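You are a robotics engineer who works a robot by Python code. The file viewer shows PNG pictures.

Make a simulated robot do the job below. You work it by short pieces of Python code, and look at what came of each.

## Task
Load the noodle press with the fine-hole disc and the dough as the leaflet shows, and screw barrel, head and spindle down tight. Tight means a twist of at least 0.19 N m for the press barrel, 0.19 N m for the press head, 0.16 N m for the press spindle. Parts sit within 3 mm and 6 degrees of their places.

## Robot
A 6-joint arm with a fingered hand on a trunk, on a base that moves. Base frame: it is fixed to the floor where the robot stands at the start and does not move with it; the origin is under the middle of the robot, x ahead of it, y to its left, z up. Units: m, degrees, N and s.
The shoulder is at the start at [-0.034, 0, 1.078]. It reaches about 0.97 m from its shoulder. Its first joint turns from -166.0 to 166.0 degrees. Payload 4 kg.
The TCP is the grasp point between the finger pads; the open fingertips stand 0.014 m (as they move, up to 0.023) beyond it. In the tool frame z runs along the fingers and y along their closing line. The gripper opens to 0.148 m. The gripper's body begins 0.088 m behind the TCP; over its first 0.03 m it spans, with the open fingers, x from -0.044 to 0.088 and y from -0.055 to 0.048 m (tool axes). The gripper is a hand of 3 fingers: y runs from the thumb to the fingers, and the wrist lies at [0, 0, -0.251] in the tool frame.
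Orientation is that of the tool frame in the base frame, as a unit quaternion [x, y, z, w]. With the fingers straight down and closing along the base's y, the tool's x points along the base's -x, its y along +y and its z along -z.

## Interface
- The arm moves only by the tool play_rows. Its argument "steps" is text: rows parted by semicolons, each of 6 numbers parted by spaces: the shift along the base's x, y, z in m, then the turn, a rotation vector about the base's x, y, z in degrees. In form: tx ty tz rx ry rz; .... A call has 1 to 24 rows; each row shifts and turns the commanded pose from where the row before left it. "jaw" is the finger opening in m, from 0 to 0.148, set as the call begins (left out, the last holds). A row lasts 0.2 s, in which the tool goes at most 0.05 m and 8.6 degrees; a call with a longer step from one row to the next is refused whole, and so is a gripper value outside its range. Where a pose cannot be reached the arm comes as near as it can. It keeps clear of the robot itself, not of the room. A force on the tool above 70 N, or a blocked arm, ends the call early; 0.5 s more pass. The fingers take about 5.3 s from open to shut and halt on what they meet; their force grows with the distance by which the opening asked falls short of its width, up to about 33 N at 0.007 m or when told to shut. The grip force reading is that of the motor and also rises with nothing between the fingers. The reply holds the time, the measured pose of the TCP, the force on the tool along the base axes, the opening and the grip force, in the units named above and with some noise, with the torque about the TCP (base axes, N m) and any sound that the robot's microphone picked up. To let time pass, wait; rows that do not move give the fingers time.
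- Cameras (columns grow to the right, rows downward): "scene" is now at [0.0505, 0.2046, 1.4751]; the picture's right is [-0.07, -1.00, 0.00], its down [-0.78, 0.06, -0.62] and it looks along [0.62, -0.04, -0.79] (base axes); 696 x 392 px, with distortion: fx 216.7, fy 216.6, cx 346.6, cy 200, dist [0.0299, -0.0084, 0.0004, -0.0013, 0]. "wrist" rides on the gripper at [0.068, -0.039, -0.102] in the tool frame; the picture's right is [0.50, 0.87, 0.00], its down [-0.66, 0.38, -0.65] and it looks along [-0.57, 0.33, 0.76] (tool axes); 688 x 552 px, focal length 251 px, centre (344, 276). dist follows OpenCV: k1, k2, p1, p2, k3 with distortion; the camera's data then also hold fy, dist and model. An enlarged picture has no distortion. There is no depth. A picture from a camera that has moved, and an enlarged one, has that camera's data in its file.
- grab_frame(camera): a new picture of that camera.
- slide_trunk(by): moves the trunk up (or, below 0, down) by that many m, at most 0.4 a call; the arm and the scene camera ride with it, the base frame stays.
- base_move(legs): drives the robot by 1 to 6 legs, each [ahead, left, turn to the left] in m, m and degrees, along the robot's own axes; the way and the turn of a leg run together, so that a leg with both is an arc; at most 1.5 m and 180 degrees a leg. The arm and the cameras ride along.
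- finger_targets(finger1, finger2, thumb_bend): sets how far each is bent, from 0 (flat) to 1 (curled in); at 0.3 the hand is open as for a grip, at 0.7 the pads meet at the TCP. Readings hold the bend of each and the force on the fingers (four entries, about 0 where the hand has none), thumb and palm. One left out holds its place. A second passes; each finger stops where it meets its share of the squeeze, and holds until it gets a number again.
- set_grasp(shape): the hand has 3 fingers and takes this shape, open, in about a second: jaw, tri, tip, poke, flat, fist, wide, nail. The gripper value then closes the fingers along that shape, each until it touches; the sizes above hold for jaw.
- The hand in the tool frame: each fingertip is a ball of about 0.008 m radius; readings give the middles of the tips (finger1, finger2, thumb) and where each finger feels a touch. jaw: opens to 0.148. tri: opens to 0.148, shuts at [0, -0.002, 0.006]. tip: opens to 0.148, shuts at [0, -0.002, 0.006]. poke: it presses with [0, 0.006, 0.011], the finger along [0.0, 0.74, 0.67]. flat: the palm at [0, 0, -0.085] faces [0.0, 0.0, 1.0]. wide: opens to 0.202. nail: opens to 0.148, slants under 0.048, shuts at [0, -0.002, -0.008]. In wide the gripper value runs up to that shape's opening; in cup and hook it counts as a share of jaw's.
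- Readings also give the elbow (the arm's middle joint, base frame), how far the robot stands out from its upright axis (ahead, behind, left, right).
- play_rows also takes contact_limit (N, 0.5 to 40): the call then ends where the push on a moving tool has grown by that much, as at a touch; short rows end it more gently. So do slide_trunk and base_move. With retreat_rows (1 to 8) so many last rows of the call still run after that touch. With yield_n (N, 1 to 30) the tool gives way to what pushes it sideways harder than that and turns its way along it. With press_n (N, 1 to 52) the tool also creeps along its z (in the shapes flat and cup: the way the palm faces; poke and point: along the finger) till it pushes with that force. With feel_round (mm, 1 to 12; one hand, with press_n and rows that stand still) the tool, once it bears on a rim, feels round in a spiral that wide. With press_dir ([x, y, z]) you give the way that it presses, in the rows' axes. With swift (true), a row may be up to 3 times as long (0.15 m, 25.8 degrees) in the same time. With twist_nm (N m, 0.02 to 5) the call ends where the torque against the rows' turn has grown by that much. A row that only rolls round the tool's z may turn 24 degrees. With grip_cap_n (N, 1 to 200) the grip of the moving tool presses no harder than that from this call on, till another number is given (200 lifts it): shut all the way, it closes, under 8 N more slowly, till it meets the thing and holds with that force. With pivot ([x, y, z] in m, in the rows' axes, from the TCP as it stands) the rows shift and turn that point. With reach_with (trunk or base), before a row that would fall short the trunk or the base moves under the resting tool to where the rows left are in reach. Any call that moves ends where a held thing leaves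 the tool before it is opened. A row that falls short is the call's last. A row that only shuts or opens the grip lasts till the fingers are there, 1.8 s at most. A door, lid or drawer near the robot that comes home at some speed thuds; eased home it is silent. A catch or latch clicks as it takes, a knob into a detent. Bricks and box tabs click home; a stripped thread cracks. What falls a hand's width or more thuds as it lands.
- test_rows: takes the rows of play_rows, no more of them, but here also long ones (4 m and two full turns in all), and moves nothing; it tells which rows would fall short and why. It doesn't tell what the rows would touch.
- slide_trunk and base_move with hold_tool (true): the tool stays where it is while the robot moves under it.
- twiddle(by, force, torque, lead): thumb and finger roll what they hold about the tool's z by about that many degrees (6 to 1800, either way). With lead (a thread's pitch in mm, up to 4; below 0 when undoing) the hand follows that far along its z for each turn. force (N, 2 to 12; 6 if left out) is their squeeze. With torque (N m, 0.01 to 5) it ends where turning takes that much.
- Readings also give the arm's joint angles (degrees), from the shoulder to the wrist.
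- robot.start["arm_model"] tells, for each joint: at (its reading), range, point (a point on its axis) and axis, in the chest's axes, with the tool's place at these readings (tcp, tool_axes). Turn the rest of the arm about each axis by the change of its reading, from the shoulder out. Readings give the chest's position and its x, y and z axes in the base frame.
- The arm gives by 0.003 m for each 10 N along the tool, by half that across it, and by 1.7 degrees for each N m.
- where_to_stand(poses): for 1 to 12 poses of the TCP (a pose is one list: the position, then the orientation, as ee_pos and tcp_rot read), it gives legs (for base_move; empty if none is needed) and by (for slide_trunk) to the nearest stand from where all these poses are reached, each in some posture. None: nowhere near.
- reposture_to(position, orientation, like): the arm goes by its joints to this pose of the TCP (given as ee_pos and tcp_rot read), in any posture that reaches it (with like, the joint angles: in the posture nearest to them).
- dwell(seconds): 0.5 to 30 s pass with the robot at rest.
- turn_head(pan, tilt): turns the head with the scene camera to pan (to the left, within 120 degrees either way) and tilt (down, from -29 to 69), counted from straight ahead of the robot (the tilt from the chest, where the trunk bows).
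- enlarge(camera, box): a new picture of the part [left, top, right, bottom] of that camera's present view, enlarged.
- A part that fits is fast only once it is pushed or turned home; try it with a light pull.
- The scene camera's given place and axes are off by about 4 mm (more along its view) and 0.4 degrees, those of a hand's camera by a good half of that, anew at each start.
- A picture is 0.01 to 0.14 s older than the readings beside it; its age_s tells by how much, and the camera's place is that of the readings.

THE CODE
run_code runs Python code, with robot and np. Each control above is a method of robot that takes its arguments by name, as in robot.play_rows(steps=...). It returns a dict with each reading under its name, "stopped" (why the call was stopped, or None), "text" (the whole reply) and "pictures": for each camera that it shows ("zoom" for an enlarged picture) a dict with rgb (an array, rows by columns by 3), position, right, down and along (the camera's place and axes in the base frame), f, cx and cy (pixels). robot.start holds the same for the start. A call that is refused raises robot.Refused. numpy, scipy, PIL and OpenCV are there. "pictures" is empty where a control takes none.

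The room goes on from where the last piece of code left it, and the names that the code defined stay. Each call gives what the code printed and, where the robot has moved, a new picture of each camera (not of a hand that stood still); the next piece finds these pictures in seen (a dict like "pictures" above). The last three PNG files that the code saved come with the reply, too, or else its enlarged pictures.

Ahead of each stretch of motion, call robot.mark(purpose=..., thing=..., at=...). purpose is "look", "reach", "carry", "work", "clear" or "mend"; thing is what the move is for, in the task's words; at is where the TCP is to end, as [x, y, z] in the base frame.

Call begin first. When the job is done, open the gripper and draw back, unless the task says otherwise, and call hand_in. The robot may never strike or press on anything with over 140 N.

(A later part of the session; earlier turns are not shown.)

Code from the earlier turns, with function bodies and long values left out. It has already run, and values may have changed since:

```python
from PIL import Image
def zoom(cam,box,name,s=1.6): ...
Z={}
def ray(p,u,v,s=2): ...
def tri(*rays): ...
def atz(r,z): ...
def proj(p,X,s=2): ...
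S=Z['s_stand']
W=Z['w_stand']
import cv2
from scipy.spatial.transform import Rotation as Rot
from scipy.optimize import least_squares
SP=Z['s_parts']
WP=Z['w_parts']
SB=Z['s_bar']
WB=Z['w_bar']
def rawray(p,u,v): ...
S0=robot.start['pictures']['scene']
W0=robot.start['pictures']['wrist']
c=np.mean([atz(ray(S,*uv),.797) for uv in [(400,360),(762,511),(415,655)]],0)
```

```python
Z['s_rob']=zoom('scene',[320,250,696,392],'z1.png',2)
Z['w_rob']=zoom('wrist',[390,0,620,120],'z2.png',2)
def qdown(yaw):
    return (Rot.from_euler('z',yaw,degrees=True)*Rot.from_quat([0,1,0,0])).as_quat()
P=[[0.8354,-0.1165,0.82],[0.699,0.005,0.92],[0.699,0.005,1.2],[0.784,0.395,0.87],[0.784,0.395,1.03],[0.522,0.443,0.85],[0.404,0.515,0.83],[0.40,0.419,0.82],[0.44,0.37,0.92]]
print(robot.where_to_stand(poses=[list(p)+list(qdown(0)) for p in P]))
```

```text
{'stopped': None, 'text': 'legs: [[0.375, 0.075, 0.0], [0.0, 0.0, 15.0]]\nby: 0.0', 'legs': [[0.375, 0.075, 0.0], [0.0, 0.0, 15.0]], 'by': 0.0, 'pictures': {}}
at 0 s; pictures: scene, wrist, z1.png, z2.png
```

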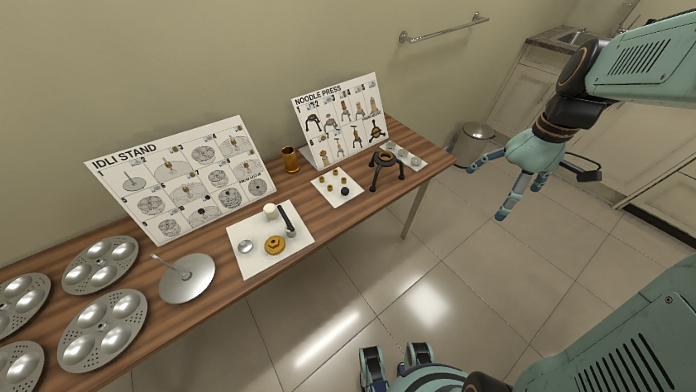

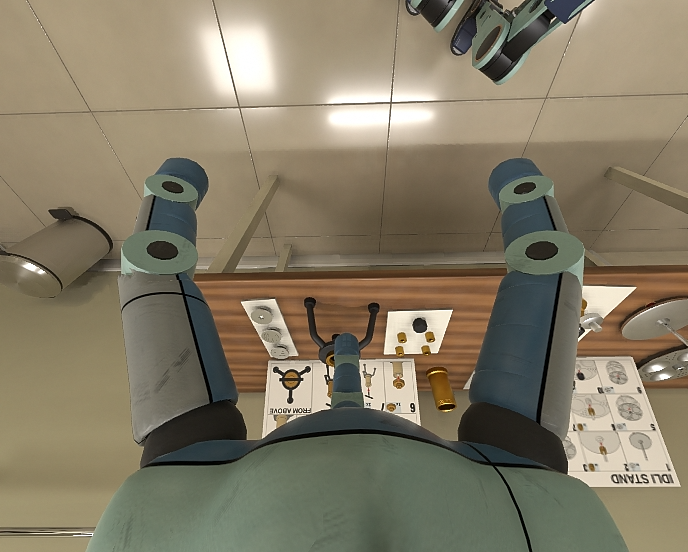

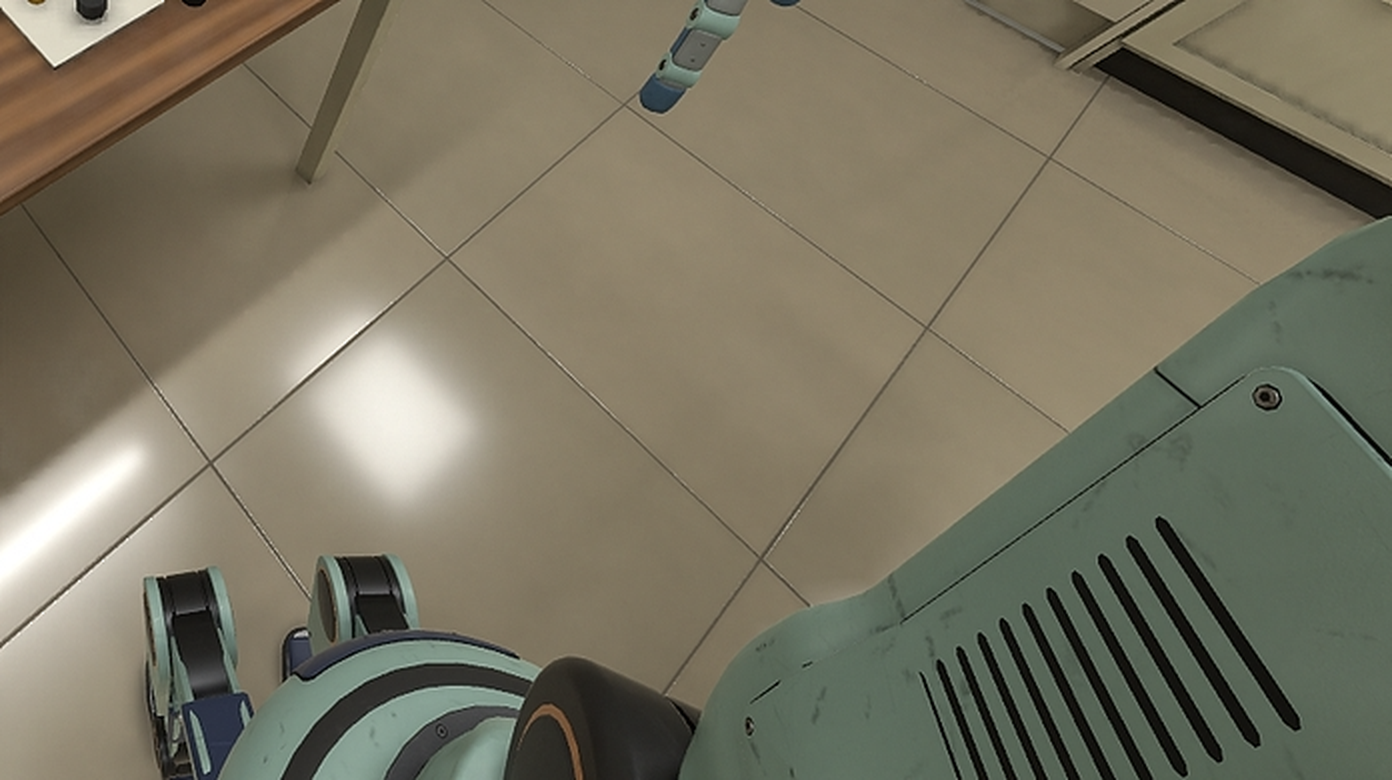

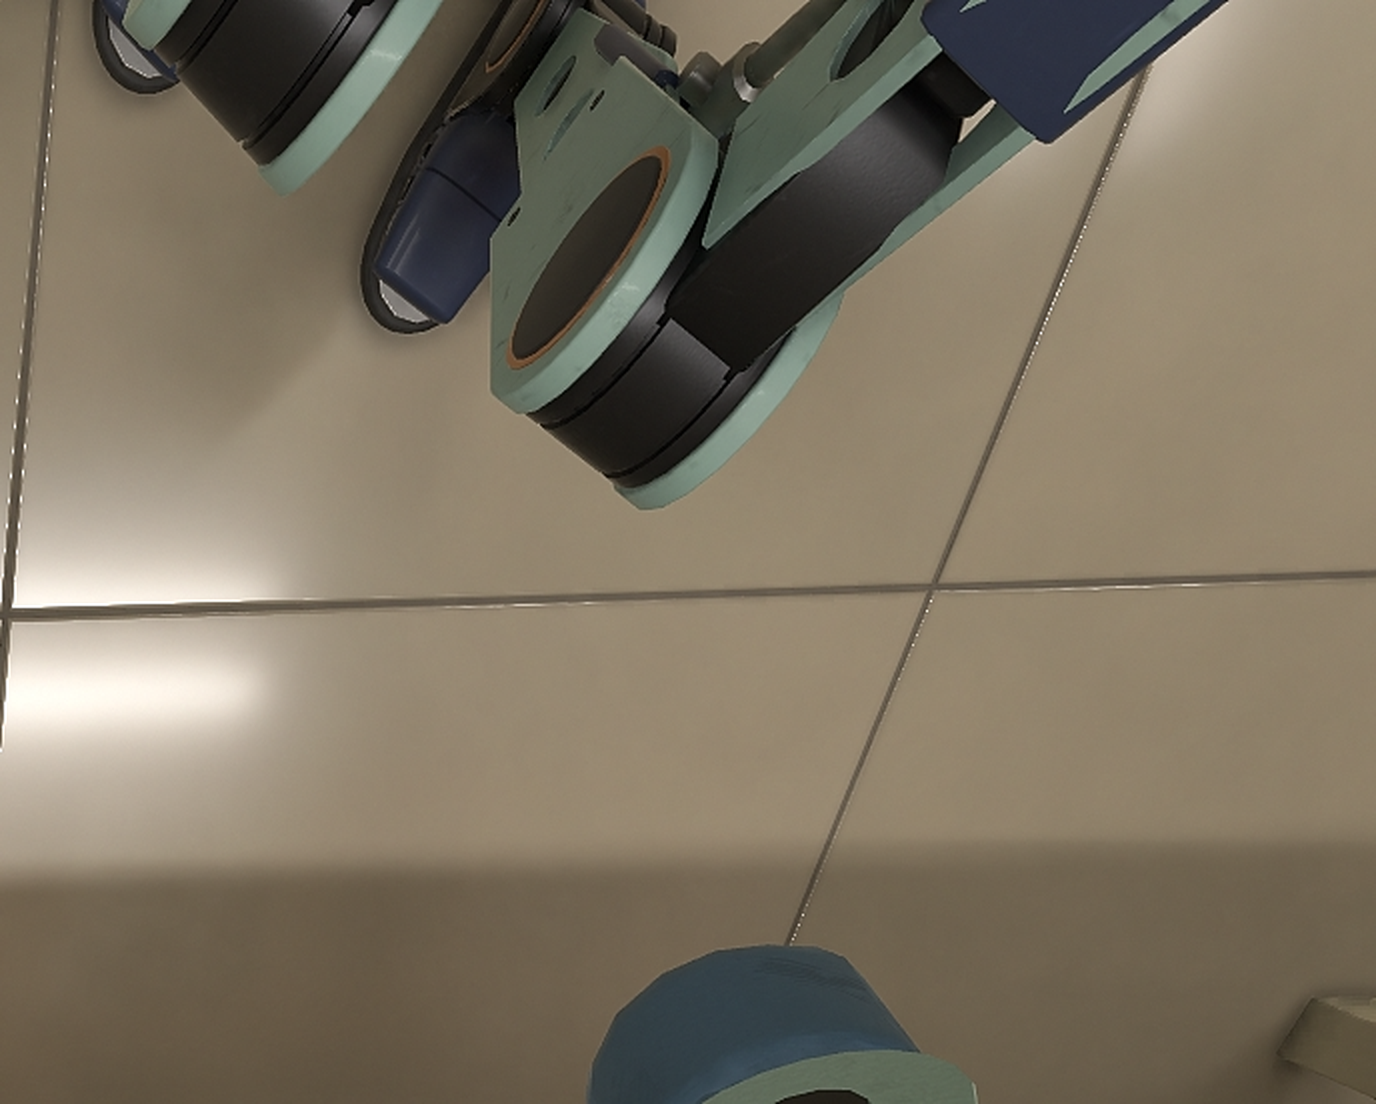

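```python
AM=robot.start['arm_model']
at=np.array(AM['at']);pts=np.array(AM['point']);axs=np.array(AM['axis']);rng=np.array(AM['range'])
def fk_chest(q):
    R=np.eye(3);t=np.zeros(3);J=[]
    for i in range(7):
        J.append(R@pts[i]+t)
        if i==2: continue
        Ri=Rot.from_rotvec(axs[i]/np.linalg.norm(axs[i])*np.radians(q[i]-at[i])).as_matrix()
        t=R@(pts[i]-Ri@pts[i])+t;R=R@Ri
    return R@np.array(AM['tcp'])+t,R@np.array(AM['tool_axes']).T,np.array(J)
def fk(q,cp,cR):
    p,R,J=fk_chest(q);return cR@p+cp,cR@R,J@cR.T+cp
cp0=np.array(robot.start['chest position']);cR0=np.array(robot.start['chest axes']).T
print(fk(at,cp0,cR0))
idx=[0,1,3,4,5,6]
def ik(p,R,cp,cR,q0=at):
    def f(x):
        q=np.zeros(7);q[idx]=x;pp,RR,_=fk(q,cp,cR)
        return np.r_[pp-p,0.3*Rot.from_matrix(RR@R.T).as_rotvec()]
    lo=rng[idx,0].copy();hi=rng[idx,1].copy();lo[-1]=-720;hi[-1]=720
    s=least_squares(f,np.array(q0)[idx],bounds=(lo,hi))
    q=np.zeros(7);q[idx]=s.x
    return q,np.linalg.norm(s.fun)
def Rd(yaw): return Rot.from_quat(qdown(yaw)).as_matrix()
n_=np.array([np.cos(np.radians(31.7)),np.sin(np.radians(31.7)),0]);t_=np.array([-n_[1],n_[0],0])
print('knee',tri(ray(Z['s_rob'],180,572),ray(Z['w_rob'],575,455)))
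for z in (.7,.8,.9,1.0):print('body',atz(ray(Z['s_rob'],420,630),z))
for e in [(716,780),(1392,322)]:print('edge',atz(ray(S,*e),.785)@n_)
for e in [(0,125),(1376,105)]:print('edge',atz(ray(W,*e),.797)@n_)
for a,b in [(0.28,-0.12),(0.31,-0.12),(0.31,-0.06)]:
    o=a*n_+b*t_;Rz=Rot.from_euler('z',31.7,degrees=True).as_matrix()
    print(a,b,o)
    for p in P:
        print('  ',p,*ik(np.array(p),Rd(31.7),o+Rz@cp0,Rz@cR0))
```

```text
(array([ 0.3595, -0.183 ,  1.091 ]), array([[-1.    ,  0.    ,  0.0004],
       [ 0.    ,  1.    ,  0.    ],
       [-0.0004,  0.    , -1.    ]]), array([[-0.0618,  0.0003,  0.9117],
       [-0.034 ,  0.0003,  1.0769],
       [-0.0135, -0.0007,  1.1873],
       [ 0.0675, -0.021 ,  1.4387],
       [ 0.1705, -0.0758,  1.4315],
       [ 0.3594, -0.1829,  1.3416],
       [ 0.3594, -0.183 ,  1.2717]]))
knee (array([0.1334, 0.1071, 0.3738]), [np.float64(0.004367717911098798), np.float64(0.004367717911098717)])
body [ 0.0554 -0.0465  0.7   ]
body [ 0.0548 -0.0141  0.8   ]
body [0.0542 0.0183 0.9   ]
body [0.0535 0.0507 1.    ]
edge 0.47051796686410313
edge 0.48138285697922456
edge 0.47936837523240666
edge 0.483235165692855
0.28 -0.12 [0.3013 0.045  0.    ]
   [0.8354, -0.1165, 0.82] [  46.3588   43.2503    0.       85.3175    9.7498   45.211  -142.8607] 2.2816431518700224e-11
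   [0.699, 0.005, 0.92] [  36.328    14.1522    0.      117.8308    8.6936   40.6088 -132.5681] 7.733866669458725e-15
   [0.699, 0.005, 1.2] [  40.5488   -1.1519    0.       88.8499    6.2212   85.0307 -130.6938] 9.323190729057447e-09
   [0.784, 0.395, 0.87] [ -4.0913  42.6768   0.      70.6396  -0.8093  57.1429 -85.527 ] 5.657094099738297e-14
   [0.784, 0.395, 1.03] [ -4.2763  33.8908   0.      59.782   -0.7302  76.7872 -85.6163] 3.8451317586896255e-08
   [0.522, 0.443, 0.85] [-27.8412  27.4813   0.     107.9644  -7.5264  36.3139 -56.4129] 3.260549236459576e-12
   [0.404, 0.515, 0.83] [-43.6253  33.3387   0.     103.6972 -11.101   36.5238 -37.8159] 1.4369217328477813e-08
   [0.4, 0.419, 0.82] [-40.5299  25.6712   0.     122.8521 -14.8453  24.9116 -36.3498] 3.014072255853392e-14
   [0.44, 0.37, 0.92] [-33.8882   8.6729   0.     126.5026  -8.8136  37.1867 -49.4413] 2.1345632482004696e-10
0.31 -0.12 [0.3268 0.0608 0.    ]
   [0.8354, -0.1165, 0.82] [  48.5569   41.0771    0.       90.5834   10.6262   42.4638 -146.0392] 3.876864244912246e-13
   [0.699, 0.005, 0.92] [  38.9213   11.6232    0.      122.4804    9.5817   38.8158 -136.0236] 2.3832463511839343e-11
   [0.699, 0.005, 1.2] [  43.6776   -4.6316    0.       93.3524    6.6178   84.364  -133.9297] 4.335572319759557e-09
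   [0.784, 0.395, 0.87] [ -4.2983  38.2036   0.      79.6902  -0.8992  52.5688 -85.2155] 3.5490357633388446e-10
   [0.784, 0.395, 1.03] [ -4.5029  28.2425   0.      69.9204  -0.7855  72.3005 -85.321 ] 3.502779315761784e-11
   [0.522, 0.443, 0.85] [-29.6003  24.9503   0.     113.4939  -8.5452  33.5123 -53.6032] 4.6084875685611126e-11
   [0.404, 0.515, 0.83] [-46.0629  31.4752   0.     108.3521 -12.3114  34.1181 -34.0974] 2.17062537872057e-14
   [0.4, 0.419, 0.82] [-43.375   24.1774   0.     127.1252 -17.2393  22.6334 -31.0445] 8.510180314704151e-13
   [0.44, 0.37, 0.92] [-36.6653   6.0565   0.     131.0297  -9.8066  35.6124 -45.7204] 7.630330732837057e-10
0.31 -0.06 [0.2953 0.1118 0.    ]
   [0.8354, -0.1165, 0.82] [  52.3244   47.3309    0.       78.1923   10.026    49.0286 -148.5484] 4.575916737923008e-09
   [0.699, 0.005, 0.92] [  45.1896   16.7573    0.      114.9781   10.1542   41.9367 -142.3781] 3.279460923604357e-14
   [0.699, 0.005, 1.2] [  49.9666    2.1398    0.       85.9929    7.326    85.7117 -140.1216] 5.744183283168715e-13
   [0.784, 0.395, 0.87] [  1.5897  37.987    0.      80.0817   0.3324  52.3681 -91.7713] 1.1483358531336561e-10
   [0.784, 0.395, 1.03] [  1.6654  27.9761   0.      70.3475   0.2894  72.1132 -91.7315] 3.09619794757559e-12
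   [0.522, 0.443, 0.85] [-22.5281  21.9322   0.     118.7037  -7.1575  30.7117 -61.5935] 4.011702971128662e-12
   [0.404, 0.515, 0.83] [-40.6179  27.0031   0.     116.7927 -12.6773  29.5158 -38.7036] 3.926973600275746e-15
   [0.4, 0.419, 0.82] [-36.1945  20.5184   0.     134.191  -18.1004  18.399  -36.9568] 1.4309329242717583e-12
   [0.44, 0.37, 0.92] [-27.6889   1.7535   0.     136.3786  -8.0086  33.638  -55.96  ] 5.366651232113406e-10
at 0 s; pictures: none, as the robot has not moved
```

```python
robot.mark(purpose="reach",thing="fine-hole disc",at=[0.703,0.078,1.09])
r=robot.base_move(legs=[[0.306,-0.04,31.7]])
print(r['text'])
print({k:{a:b for a,b in v.items() if a!='rgb'} for k,v in r['pictures'].items()})
```

```text
time: 2.4
ee_pos: [0.7034, 0.0765, 1.0915]
tcp_rot: [-0.273, 0.962, -0.001, 0.0]
ft_force: [-0.1, -0.7, -0.5]
wrist_torque: [-0.01, 0.01, -0.02]
width: 0.148
finger_force: 0.1
shape: jaw
bend: [0.3, 0.3, 0.3]
finger forces: [0.0, 0.0, 0.0, 0.0, 0.0, 0.0]
fingertips: [[0.0707, 0.0405, 0.0059], [-0.0708, 0.0415, 0.0062], [-0.0013, -0.0819, 0.0059]]
joint angles: [28.0, 1.1, 0.0, 103.0, 4.9, 67.5, -119.6]
elbow: [0.3694, 0.0641, 1.4391]
trunk travel left (down, up): [-0.23, 0.087]
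robot x, y, heading: [0.3005, 0.0433, 31.5]
stands out: [0.442, 0.301, 0.34, 0.274]
chest position: [0.2476, 0.0105, 1.0825]
chest axes: [[0.8394, 0.5174, -0.1664], [-0.5247, 0.8513, 0.0], [0.1417, 0.0873, 0.9861]]
head pan, tilt: [-4.1, 51.8]
{}
at 2 s; pictures: scene, wrist
```

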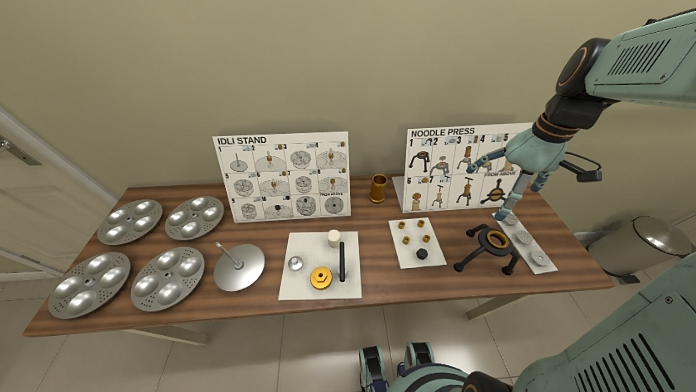

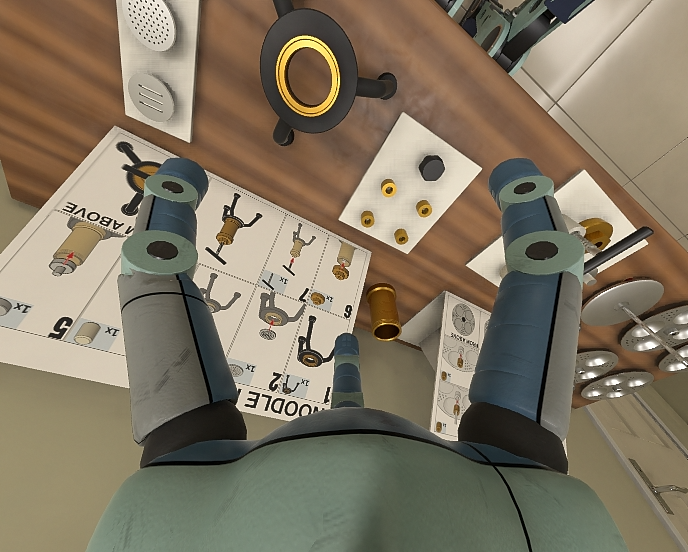

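```python
Z['w2_stand']=zoom('wrist',[250,20,365,125],'z1.png',2)
Z['w2_disc']=zoom('wrist',[85,0,235,135],'z2.png',2)
Z['s2_stand']=zoom('scene',[450,205,565,280],'z3.png',2)
for k in ['w2_stand','w2_disc','s2_stand']: print(k,{a:b for a,b in Z[k].items() if a!='rgb'})
for i in range(4):
    g=robot.grab_frame(camera='wrist');print(g.keys(),g['text'],g['pictures']['wrist']['position'],g['pictures']['wrist']['along'])
```

```text
w2_stand {'position': array([0.6658, 0.0064, 1.1949]), 'right': array([-0.8802,  0.4747,  0.0013]), 'down': array([0.3604, 0.6665, 0.6527]), 'along': array([ 0.309 ,  0.5749, -0.7576]), 'f': 1320.6, 'cx': 535.9, 'cy': 1345.8, 'age_s': 0.019}
w2_disc {'position': array([0.6658, 0.0064, 1.1949]), 'right': array([-0.8802,  0.4747,  0.0013]), 'down': array([0.3604, 0.6665, 0.6527]), 'along': array([ 0.309 ,  0.5749, -0.7576]), 'f': 1027.1, 'cx': 1096.4, 'cy': 1128.5, 'age_s': 0.019}
s2_stand {'position': array([0.237 , 0.2448, 1.4751]), 'right': array([ 0.4624, -0.8867,  0.    ]), 'down': array([-0.6967, -0.3633, -0.6186]), 'along': array([ 0.5485,  0.2861, -0.7857]), 'f': 1133.4, 'cx': -482.0, 'cy': -25.5, 'age_s': 0.022}
dict_keys(['stopped', 'text', 'taken', 'pictures']) taken [0.6658 0.0064 1.1949] [ 0.309   0.5749 -0.7576]
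dict_keys(['stopped', 'text', 'taken', 'pictures']) taken [0.6658 0.0064 1.1949] [ 0.309   0.5749 -0.7576]
dict_keys(['stopped', 'text', 'taken', 'pictures']) taken [0.6658 0.0064 1.1949] [ 0.309   0.5749 -0.7576]
dict_keys(['stopped', 'text', 'taken', 'pictures']) taken [0.6658 0.0064 1.1949] [ 0.309   0.5749 -0.7576]
at 2 s; pictures: z1.png, z2.png, z3.png
```

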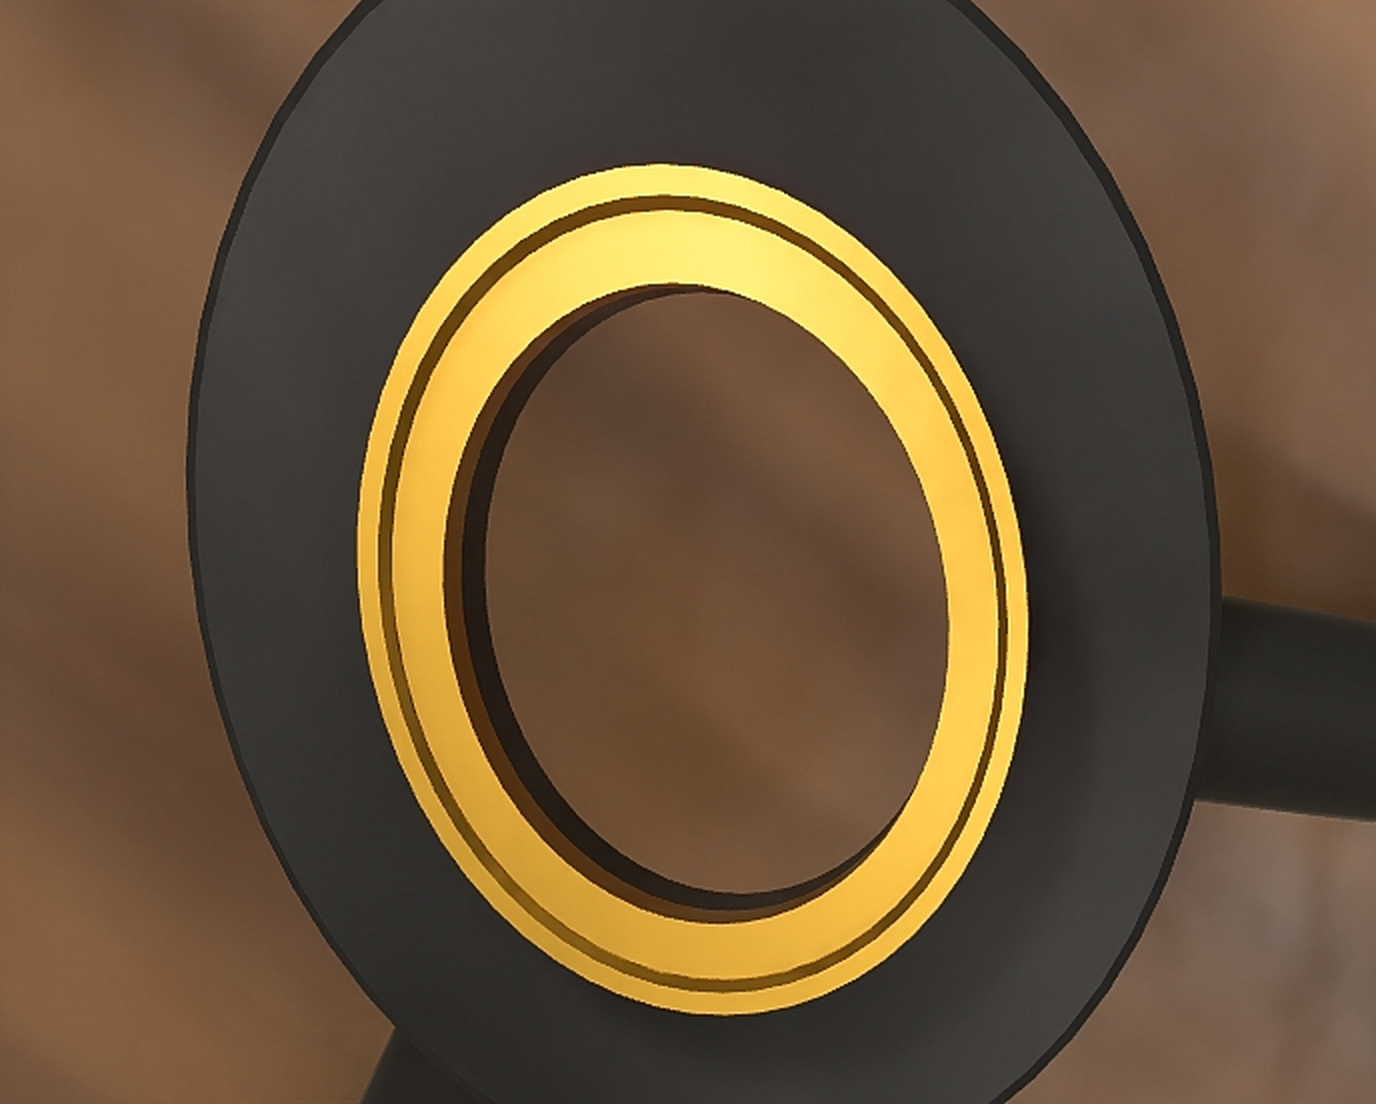

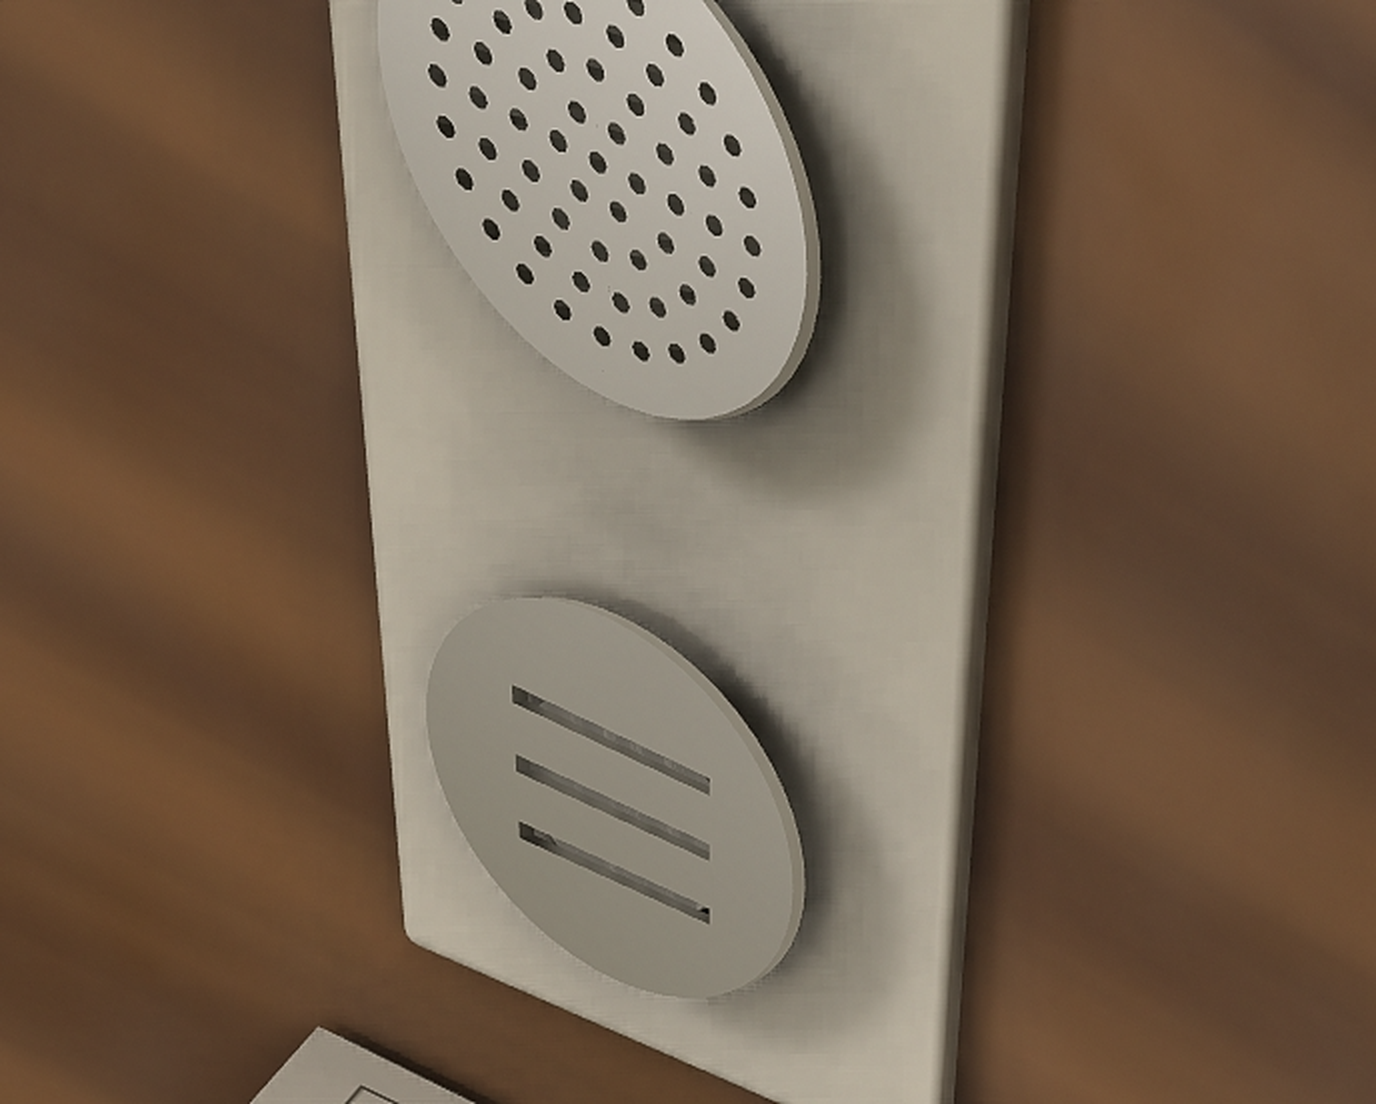

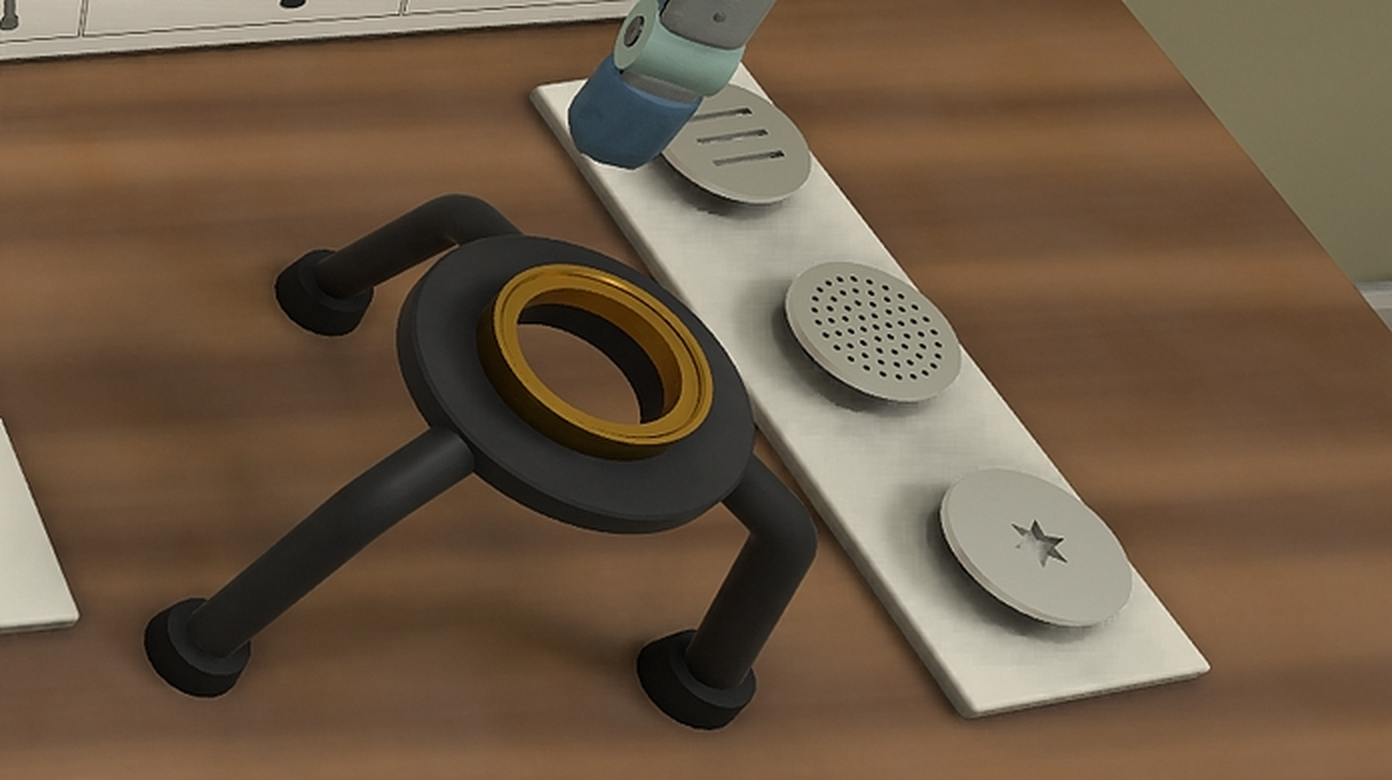

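```python
Z['w2_bar']=zoom('wrist',[325,105,495,350],'z1.png',2)
Z['s2_bar']=zoom('scene',[355,168,460,275],'z2.png',2)
Z['s2_parts']=zoom('scene',[272,220,368,304],'z3.png',2)
```

```text
at 2 s; pictures: z1.png, z2.png, z3.png
```

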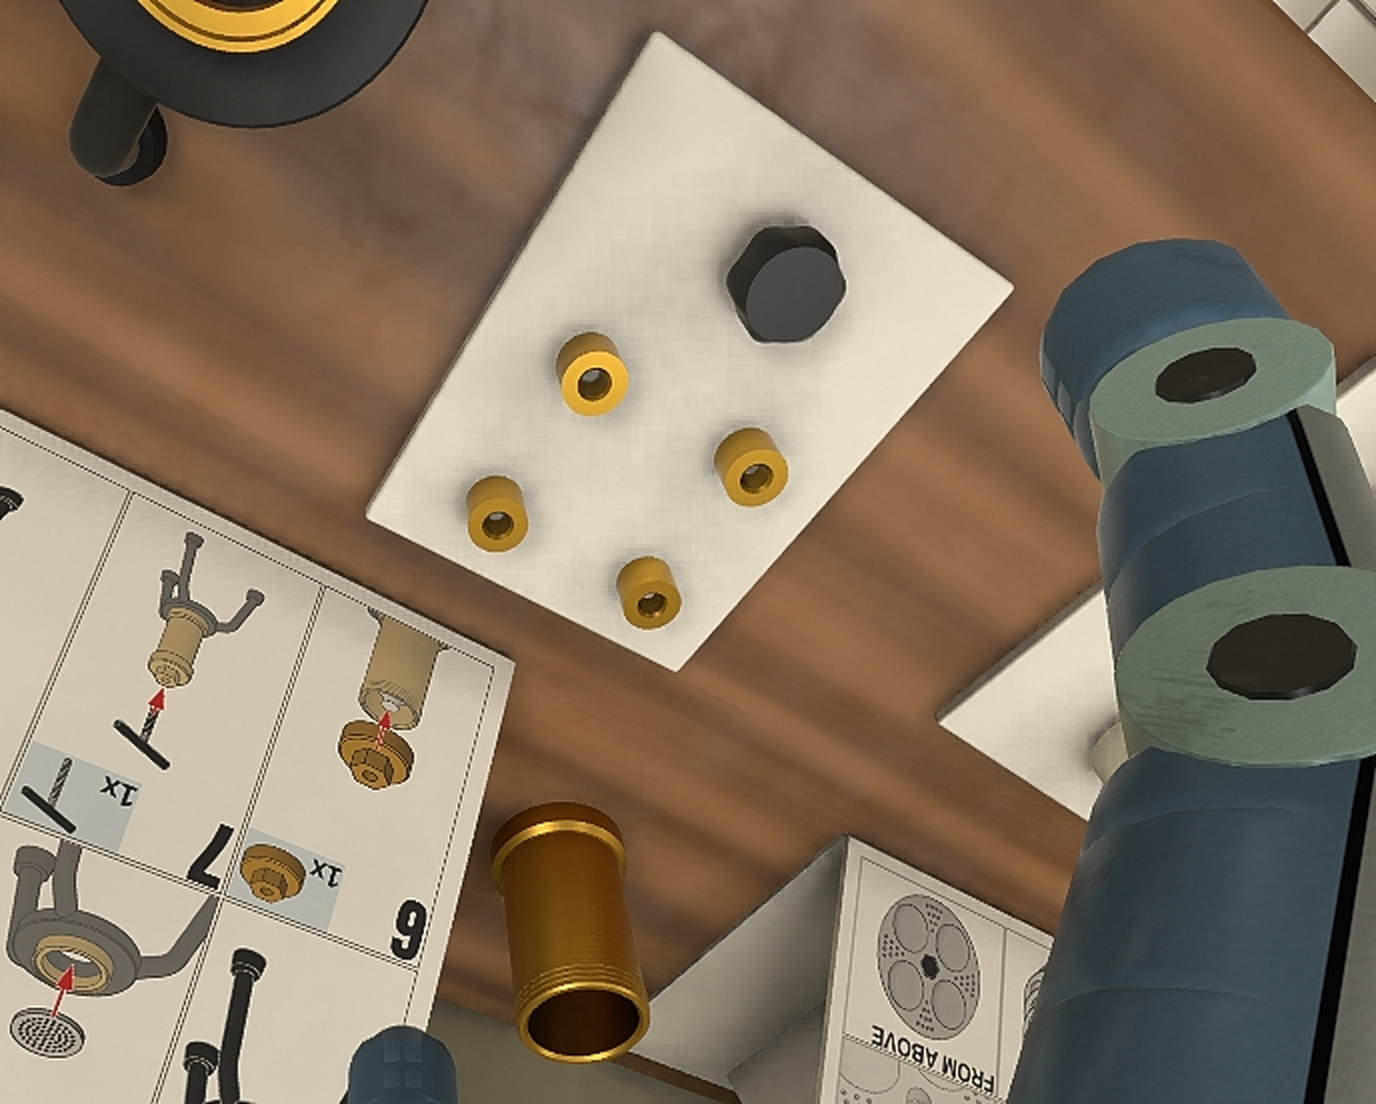

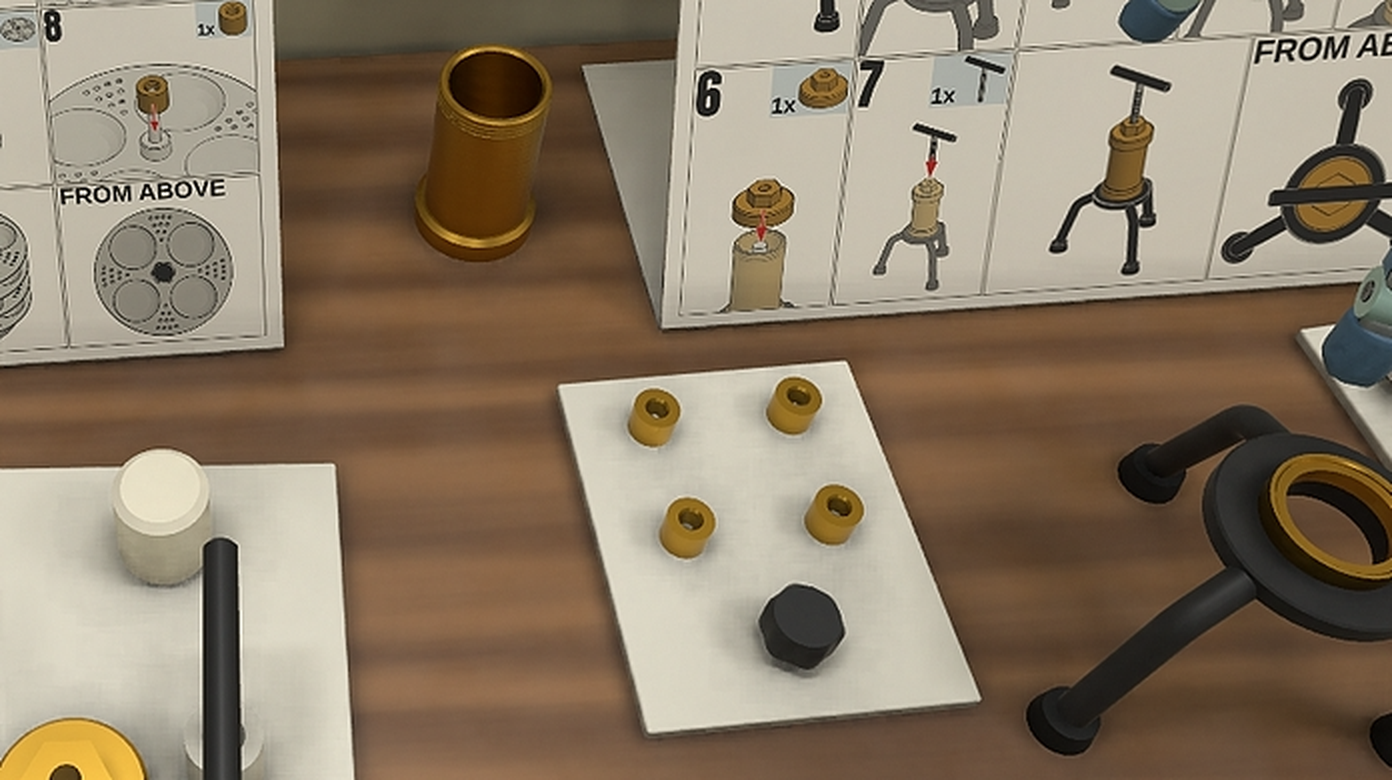

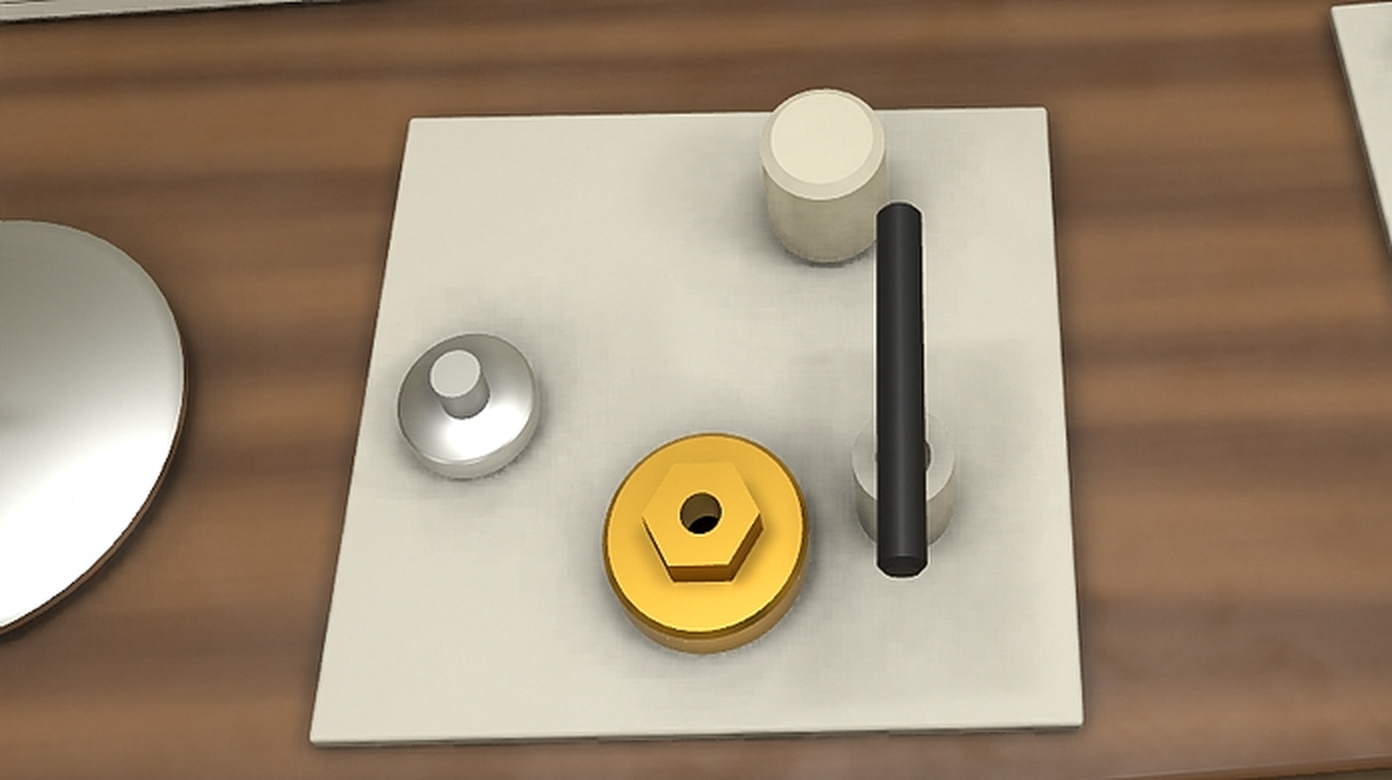

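```python
CAL={'s':np.zeros(6),'w':np.zeros(6)}
def cam(key,cal=None):
    p=Z[key];c=(cal or CAL)[key[0]]
    M=np.stack([p['right'],p['down'],p['along']],1)
    U,_,Vt=np.linalg.svd(M);M=U@Vt
    M2=M@Rot.from_rotvec(c[:3]).as_matrix()
    q=dict(p);q['right'],q['down'],q['along']=M2.T;q['position']=p['position']+M@c[3:]
    return q
PT={
'star':[('s_stand',936,302),('w_stand',229,445),('s2_stand',1040,544)],
'fine':[('s_stand',781,206),('w_stand',314,612),('s2_stand',876,328),('w2_disc',597.5,162)],
'slot':[('s_stand',635.5,114),('w_stand',385,757),('s2_stand',733,136),('w2_disc',615,809)],
'sp1':[('w_bar',435,544),('w2_bar',498,524),('s2_bar',797,395)],
'sp2':[('w_bar',662,539),('w2_bar',652,603),('s2_bar',656,406.5),('s_bar',1222,745)],
'sp3':[('w_bar',456,430),('w2_bar',595,383.5),('s2_bar',838,504),('s_stand',69,527)],
'sp4':[('w_bar',696,424),('w2_bar',756,478),('s2_bar',690,517)],
'leafc':[('s_bar',1167,620),('w_bar',552,586),('w2_bar',514,663),('s2_bar',663,326)],
'leafi':[('s_bar',1192,578),('w_bar',527,607),('w2_bar',495,665),('s2_bar',679,313)],
'ptop':[('s_parts',391.5,554),('w_parts',669,665),('s2_parts',455,374)],
'htop':[('s_parts',740,539),('s2_parts',700.5,513)],
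'dtop':[('s_parts',694,142),('s2_parts',821,137)],
'm1':[('s_parts',198,382),('s2_parts',410,118)],
'm2':[('s_parts',923,53),('s2_parts',1046,108),('w2_bar',938,721)],
'm3':[('s_parts',1226,541),('s2_parts',1083,723)],
'm4':[('w_parts',1090,189),('s2_parts',311,741)],
'hex1':[('s_parts',733,600),('s2_parts',672,566)],
'hex2':[('s_parts',798,567),('s2_parts',730,565)],
}
CI={}
def circ_res(c,pc,uv):
    # pixel distance of uv from projected horizontal circle c=(x,y,z,r)
    u=(uv[:,0]+.5)/2-.5;v=(uv[:,1]+.5)/2-.5
    d=pc['along']+np.outer((u-pc['cx'])/pc['f'],pc['right'])+np.outer((v-pc['cy'])/pc['f'],pc['down'])
    X=pc['position']+d*((c[2]-pc['position'][2])/d[:,2])[:,None]
    th=np.arctan2(X[:,1]-c[1],X[:,0]-c[0])
    def cp(th): return proj(pc,np.stack([c[0]+c[3]*np.cos(th),c[1]+c[3]*np.sin(th),np.full_like(th,c[2])],1))
    a=cp(th);b=cp(th+1e-3)-a;b/=np.linalg.norm(b,axis=1)[:,None]
    e=uv-a
    return e[:,0]*b[:,1]-e[:,1]*b[:,0]
X3={};C3={}
def bundle(verbose=True):
    pn=list(PT);cn=list(CI)
    for n in pn:
        if n not in X3: X3[n]=tri(*[ray(cam(k),u,v) for k,u,v in PT[n]])[0]
    keys=sorted({o[0] for n in pn for o in PT[n]}|{o[0] for n in cn for o in CI[n]})
    poses=sorted({k.split('_')[0] for k in keys})
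    x0=np.r_[CAL['s'],CAL['w'],np.zeros(6*len(poses)),np.concatenate([X3[n] for n in pn]+[C3[n] for n in cn])]
    def f(x,rep=False):
        res=[x[:3]/np.radians(.3),x[3:6]/.004,x[6:9]/np.radians(.2),x[9:12]/.002]
        i=12;cs={}
        for ps in poses:
            e=x[i:i+6];i+=6;res+=[e[:3]/np.radians(.03),e[3:]/.0002]
            for k in keys:
                if k.split('_')[0]==ps: cs[k]=cam(k,{'s':x[:6]+e,'w':x[6:12]+e})
            if rep: print(ps,np.degrees(e[:3]),e[3:]*1000)
        for n in pn:
            X=x[i:i+3];i+=3
            rr=[(proj(cs[k],X)[0]-[u,v]) for k,u,v in PT[n]]
            res+=[a/1.2 for a in rr]
            if rep: print(n,X,np.round([np.linalg.norm(a) for a in rr],1))
        for n in cn:
            c=x[i:i+4];i+=4
            rr=[circ_res(c,cs[k],uv) for k,uv in CI[n]]
            res+=[a/1.0*np.sqrt(8/len(a)) for a in rr]
            if rep: print(n,c,np.round([np.sqrt(np.mean(a**2)) for a in rr],1))
        return np.concatenate(res)
    s=least_squares(f,x0,x_scale=1e-3,loss='soft_l1',f_scale=2)
    x=s.x;CAL['s']=x[:6];CAL['w']=x[6:12];i=12+6*len(poses)
    for n in pn: X3[n]=x[i:i+3];i+=3
    for n in cn: C3[n]=x[i:i+4];i+=4
    sd=np.sqrt(np.diag(np.linalg.inv(s.jac.T@s.jac)))
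    print('scene',np.degrees(x[:3]),x[3:6]*1e3,'sd',sd[3:6]*1e3);print('wrist',np.degrees(x[6:9]),x[9:12]*1e3,'sd',np.degrees(sd[6:9]),sd[9:12]*1e3)
    if verbose: f(x,True)
bundle()
```

```text
scene [0.1785 0.1468 0.3244] [ 1.5539 -0.3932  4.7496] sd [1.6201 1.8862 1.7544]
wrist [ 0.1853  0.0362 -0.0671] [-0.1331  0.5885 -0.4812] sd [0.0699 0.1226 0.137 ] [1.9291 1.7344 1.7557]
s [ 0.0361 -0.0134  0.0025] [-0.0455 -0.0827  0.0027]
s2 [-0.0335  0.0149  0.0004] [0.0493 0.0817 0.0075]
w [ 0.034   0.0053 -0.0157] [-0.014  -0.1237 -0.0034]
w2 [-0.0286 -0.0045  0.0141] [ 0.0126  0.1305 -0.0014]
star [ 0.7693 -0.1626  0.8229] [0.8 0.5 0.8]
fine [ 0.8296 -0.1184  0.8222] [0.4 1.  0.9 0.6]
slot [ 0.8895 -0.0737  0.8225] [0.4 1.  0.6 0.6]
sp1 [0.7261 0.2007 0.8256] [0.6 0.9 1. ]
sp2 [0.6879 0.2588 0.8262] [1.  0.8 2.  1.2]
sp3 [0.6757 0.1682 0.8261] [1.2 0.4 1.3 1.4]
sp4 [0.6383 0.227  0.8259] [0.6 0.1 1.1]
leafc [0.75   0.273  0.8058] [0.8 0.7 0.6 2.2]
leafi [0.7568 0.2665 0.8121] [0.4 0.2 1.9 1.9]
ptop [0.4038 0.5079 0.8436] [0.5 0.5 0.8]
htop [0.4018 0.4135 0.842 ] [0.2 0.2]
dtop [0.5247 0.4378 0.8637] [1.  1.2]
m1 [0.4877 0.597  0.8076] [0.2 0.2]
m2 [0.6    0.3873 0.8075] [0.9 1.1 0. ]
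m3 [0.4089 0.2836 0.8078] [0. 0.]
m4 [0.296  0.492  0.8092] [0.5 0.7]
hex1 [0.3843 0.4135 0.8401] [0.7 0.8]
hex2 [0.3927 0.3972 0.8406] [0.6 0.8]
at 2 s; pictures: none, as the robot has not moved
```

```python
from scipy.ndimage import map_coordinates,gaussian_filter
from PIL import ImageDraw
def big(key):
    p=Z[key]
    if 'big' not in p:
        im=Image.fromarray(p['rgb']);p['big']=np.array(im.resize((im.width*2,im.height*2),Image.LANCZOS)).astype(float)
    return p['big']
def cpts(c,th): return np.stack([c[0]+c[3]*np.cos(th),c[1]+c[3]*np.sin(th),np.full_like(th,c[2])],1)
def snap(key,c,w=4,th=None,minq=4):
    pc=cam(key);im=big(key)
    if th is None: th=np.linspace(0,2*np.pi,90,endpoint=False)
    a=proj(pc,cpts(c,th));b=proj(pc,cpts(c,th+1e-3))-a;b/=np.linalg.norm(b,axis=1)[:,None];n=np.stack([b[:,1],-b[:,0]],1)
    s=np.arange(-w-2,w+2.01,.25);out=[]
    for ai,ni,bi in zip(a,n,b):
        if not(w+3<ai[0]<im.shape[1]-w-3 and w+3<ai[1]<im.shape[0]-w-3): continue
        pr=0
        for o in(-2,0,2):
            q=ai+o*bi+np.outer(s,ni);pr=pr+np.stack([map_coordinates(im[...,k],[q[:,1],q[:,0]],order=1) for k in range(3)],1)/3
        g=np.linalg.norm(gaussian_filter(np.gradient(pr,axis=0),(3,0)),axis=1)*4
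        g2=g.copy();g2[:8]=0;g2[-8:]=0;j=g2.argmax()
        if g[j]<minq or g[j]<g[j-1] or g[j]<g[j+1]: continue
        out.append(ai+s[j]*ni)
    return np.array(out)
def fit1(key,uv,z,r=None):
    pc=cam(key);uv=np.array(uv,float)
    X=np.array([atz(ray(pc,*q),z) for q in uv])
    A=np.c_[2*X[:,0],2*X[:,1],np.ones(len(X))];s=np.linalg.lstsq(A,(X[:,:2]**2).sum(1),rcond=None)[0]
    c0=[s[0],s[1],np.sqrt(s[2]+s[0]**2+s[1]**2)]
    s=least_squares(lambda x:circ_res([x[0],x[1],z,x[2]],pc,uv),c0,loss='cauchy',f_scale=.7,x_scale=1e-3)
    c=np.array([s.x[0],s.x[1],z,s.x[2]])
    if r is not None:
        k=r/c[3];c=np.r_[pc['position']+(c[:3]-pc['position'])*k,r]
    return c,s.fun
def edge(key,uv,z,w=4,th=None,c=None):
    if c is None: c,_=fit1(key,uv,z)
    for ww in (w,2):
        e=snap(key,c,ww,th);c,res=fit1(key,e,z)
    e=e[abs(res)<1.2]
    print(key,c,len(e))
    return (key,e)
def overlay(key,cs,name,pts=[],crop=None):
    im=Image.fromarray(big(key).astype(np.uint8));d=ImageDraw.Draw(im);pc=cam(key)
    for c in cs:
        for q in proj(pc,cpts(c,np.linspace(0,2*np.pi,72,endpoint=False))): d.ellipse([q[0]-1,q[1]-1,q[0]+1,q[1]+1],fill=(255,0,0))
    for X in pts:
        q=proj(pc,np.array(X))[0];d.ellipse([q[0]-3,q[1]-3,q[0]+3,q[1]+3],outline=(0,255,255))
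    if crop: im=im.crop(crop)
    im.save(name)
CI['seat_in']=[edge('w2_stand',[(443,570),(680,283),(949,620),(720,923),(830,349)],.922),
 edge('s_stand',[(508,251),(572,207),(636,250),(572,293)],.922,3),
 edge('s2_stand',[(517,330),(567,289),(683,381),(632,424)],.922,3)]
C3['seat_in']=np.array([.695,.003,.922,.021])
CI['disc']=[edge('w2_disc',[(379,60),(806,270),(690,418),(500,302),(768,92),(415,180)],.822),
 edge('w_stand',[(227,603),(305,560),(401,618),(325,661)],.822,3),
 edge('s2_stand',[(790,305),(842,263),(961,355),(910,397)],.822,3)]
C3['disc']=np.r_[X3['fine'],.025]
CI['bar_in']=[edge('s_bar',[(491,243),(612,166),(705,222),(585,300)],.905),
 edge('w_bar',[(756,1000),(830,971),(902,992),(828,1022)],.905,3),
 edge('w2_bar',[(525,1025),(583,991),(640,1022),(582,1056)],.905,3),
 edge('s2_bar',[(449,85),(494,53),(543,85),(497,118)],.905,3)]
C3['bar_in']=np.array([.78,.39,.905,.023])
bundle()
zz=C3['seat_in'][2]
for uv in [[(357,560),(662,164),(1028,620),(725,1015)],[(378,560),(665,196),(1008,620),(725,992)],[(392,560),(668,210),(998,620),(725,980)]]: edge('w2_stand',uv,zz+.001,3)
edge('w2_stand',[(196,480),(1211,560),(1100,985),(300,880),(280,130)],zz-.009,3);
```

```text
w2_stand [0.6983 0.0025 0.922  0.0205] 90
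s_stand [0.6933 0.0034 0.922  0.0206] 90
s2_stand [0.6959 0.0046 0.922  0.0206] 90
w2_disc [ 0.8297 -0.1187  0.822   0.0244] 62
w_stand [ 0.8313 -0.1182  0.822   0.0244] 81
s2_stand [ 0.8293 -0.1173  0.822   0.0253] 54
s_bar [0.7768 0.3872 0.905  0.0232] 80
w_bar [0.7777 0.3858 0.905  0.023 ] 80
w2_bar [0.7785 0.3854 0.905  0.0231] 78
s2_bar [0.7779 0.3881 0.905  0.0233] 75
scene [0.1396 0.2444 0.2525] [-0.1497 -0.9263  4.5922] sd [1.1763 1.6276 1.7147]
wrist [ 0.156   0.0543 -0.0918] [-0.2241  0.3351 -0.5621] sd [0.0563 0.1054 0.1116] [1.9247 1.7157 1.7502]
s [ 0.0362 -0.0122 -0.007 ] [-0.0777 -0.0967 -0.0043]
s2 [-0.0341  0.0146  0.0094] [0.0773 0.0942 0.0142]
w [ 0.0439  0.002  -0.0025] [-0.0367 -0.1701  0.013 ]
w2 [-0.0381 -0.0008  0.0005] [ 0.0345  0.1744 -0.0185]
star [ 0.7692 -0.1627  0.8233] [1.8 1.1 1.3]
fine [ 0.8298 -0.1183  0.8224] [0.2 1.2 1.8 0.4]
slot [ 0.8897 -0.0736  0.8227] [0.3 1.3 2.5 1. ]
sp1 [0.7261 0.2008 0.8255] [0.3 1.  1.1]
sp2 [0.6879 0.259  0.826 ] [1.1 1.  2.1 1.2]
sp3 [0.6757 0.1684 0.826 ] [1.3 0.4 1.5 1.2]
sp4 [0.6382 0.2272 0.8258] [0.7 0.3 1.5]
leafc [0.75   0.2732 0.8055] [1.2 0.8 0.6 2.8]
leafi [0.7568 0.2668 0.8118] [0.1 0.1 1.9 2.2]
ptop [0.4036 0.5081 0.8435] [0.4 0.5 0.6]
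htop [0.4016 0.4138 0.842 ] [0.1 0.1]
dtop [0.5248 0.4383 0.863 ] [1.1 1.3]
m1 [0.4878 0.5975 0.8065] [0. 0.]
m2 [0.5999 0.3876 0.8073] [1.  1.3 0.1]
m3 [0.4087 0.2839 0.8081] [0.1 0.1]
m4 [0.2957 0.4922 0.809 ] [0.3 0.5]
hex1 [0.384  0.4138 0.8401] [0.6 0.7]
hex2 [0.3924 0.3975 0.8406] [0.7 0.8]
seat_in [0.6989 0.0026 0.9184 0.0208] [0.2 0.4 0.2]
disc [ 0.8299 -0.1184  0.8222  0.0245] [0.6 0.6 2.4]
bar_in [0.7793 0.3885 0.9033 0.0233] [0.4 0.5 0.4 0.5]
w2_stand [0.6989 0.0023 0.9194 0.0274] 90
w2_stand [0.6989 0.0023 0.9194 0.0257] 90
w2_stand [0.6987 0.0024 0.9194 0.0248] 90
w2_stand [0.6988 0.0024 0.9094 0.0428] 56
at 2 s; pictures: none, as the robot has not moved
```

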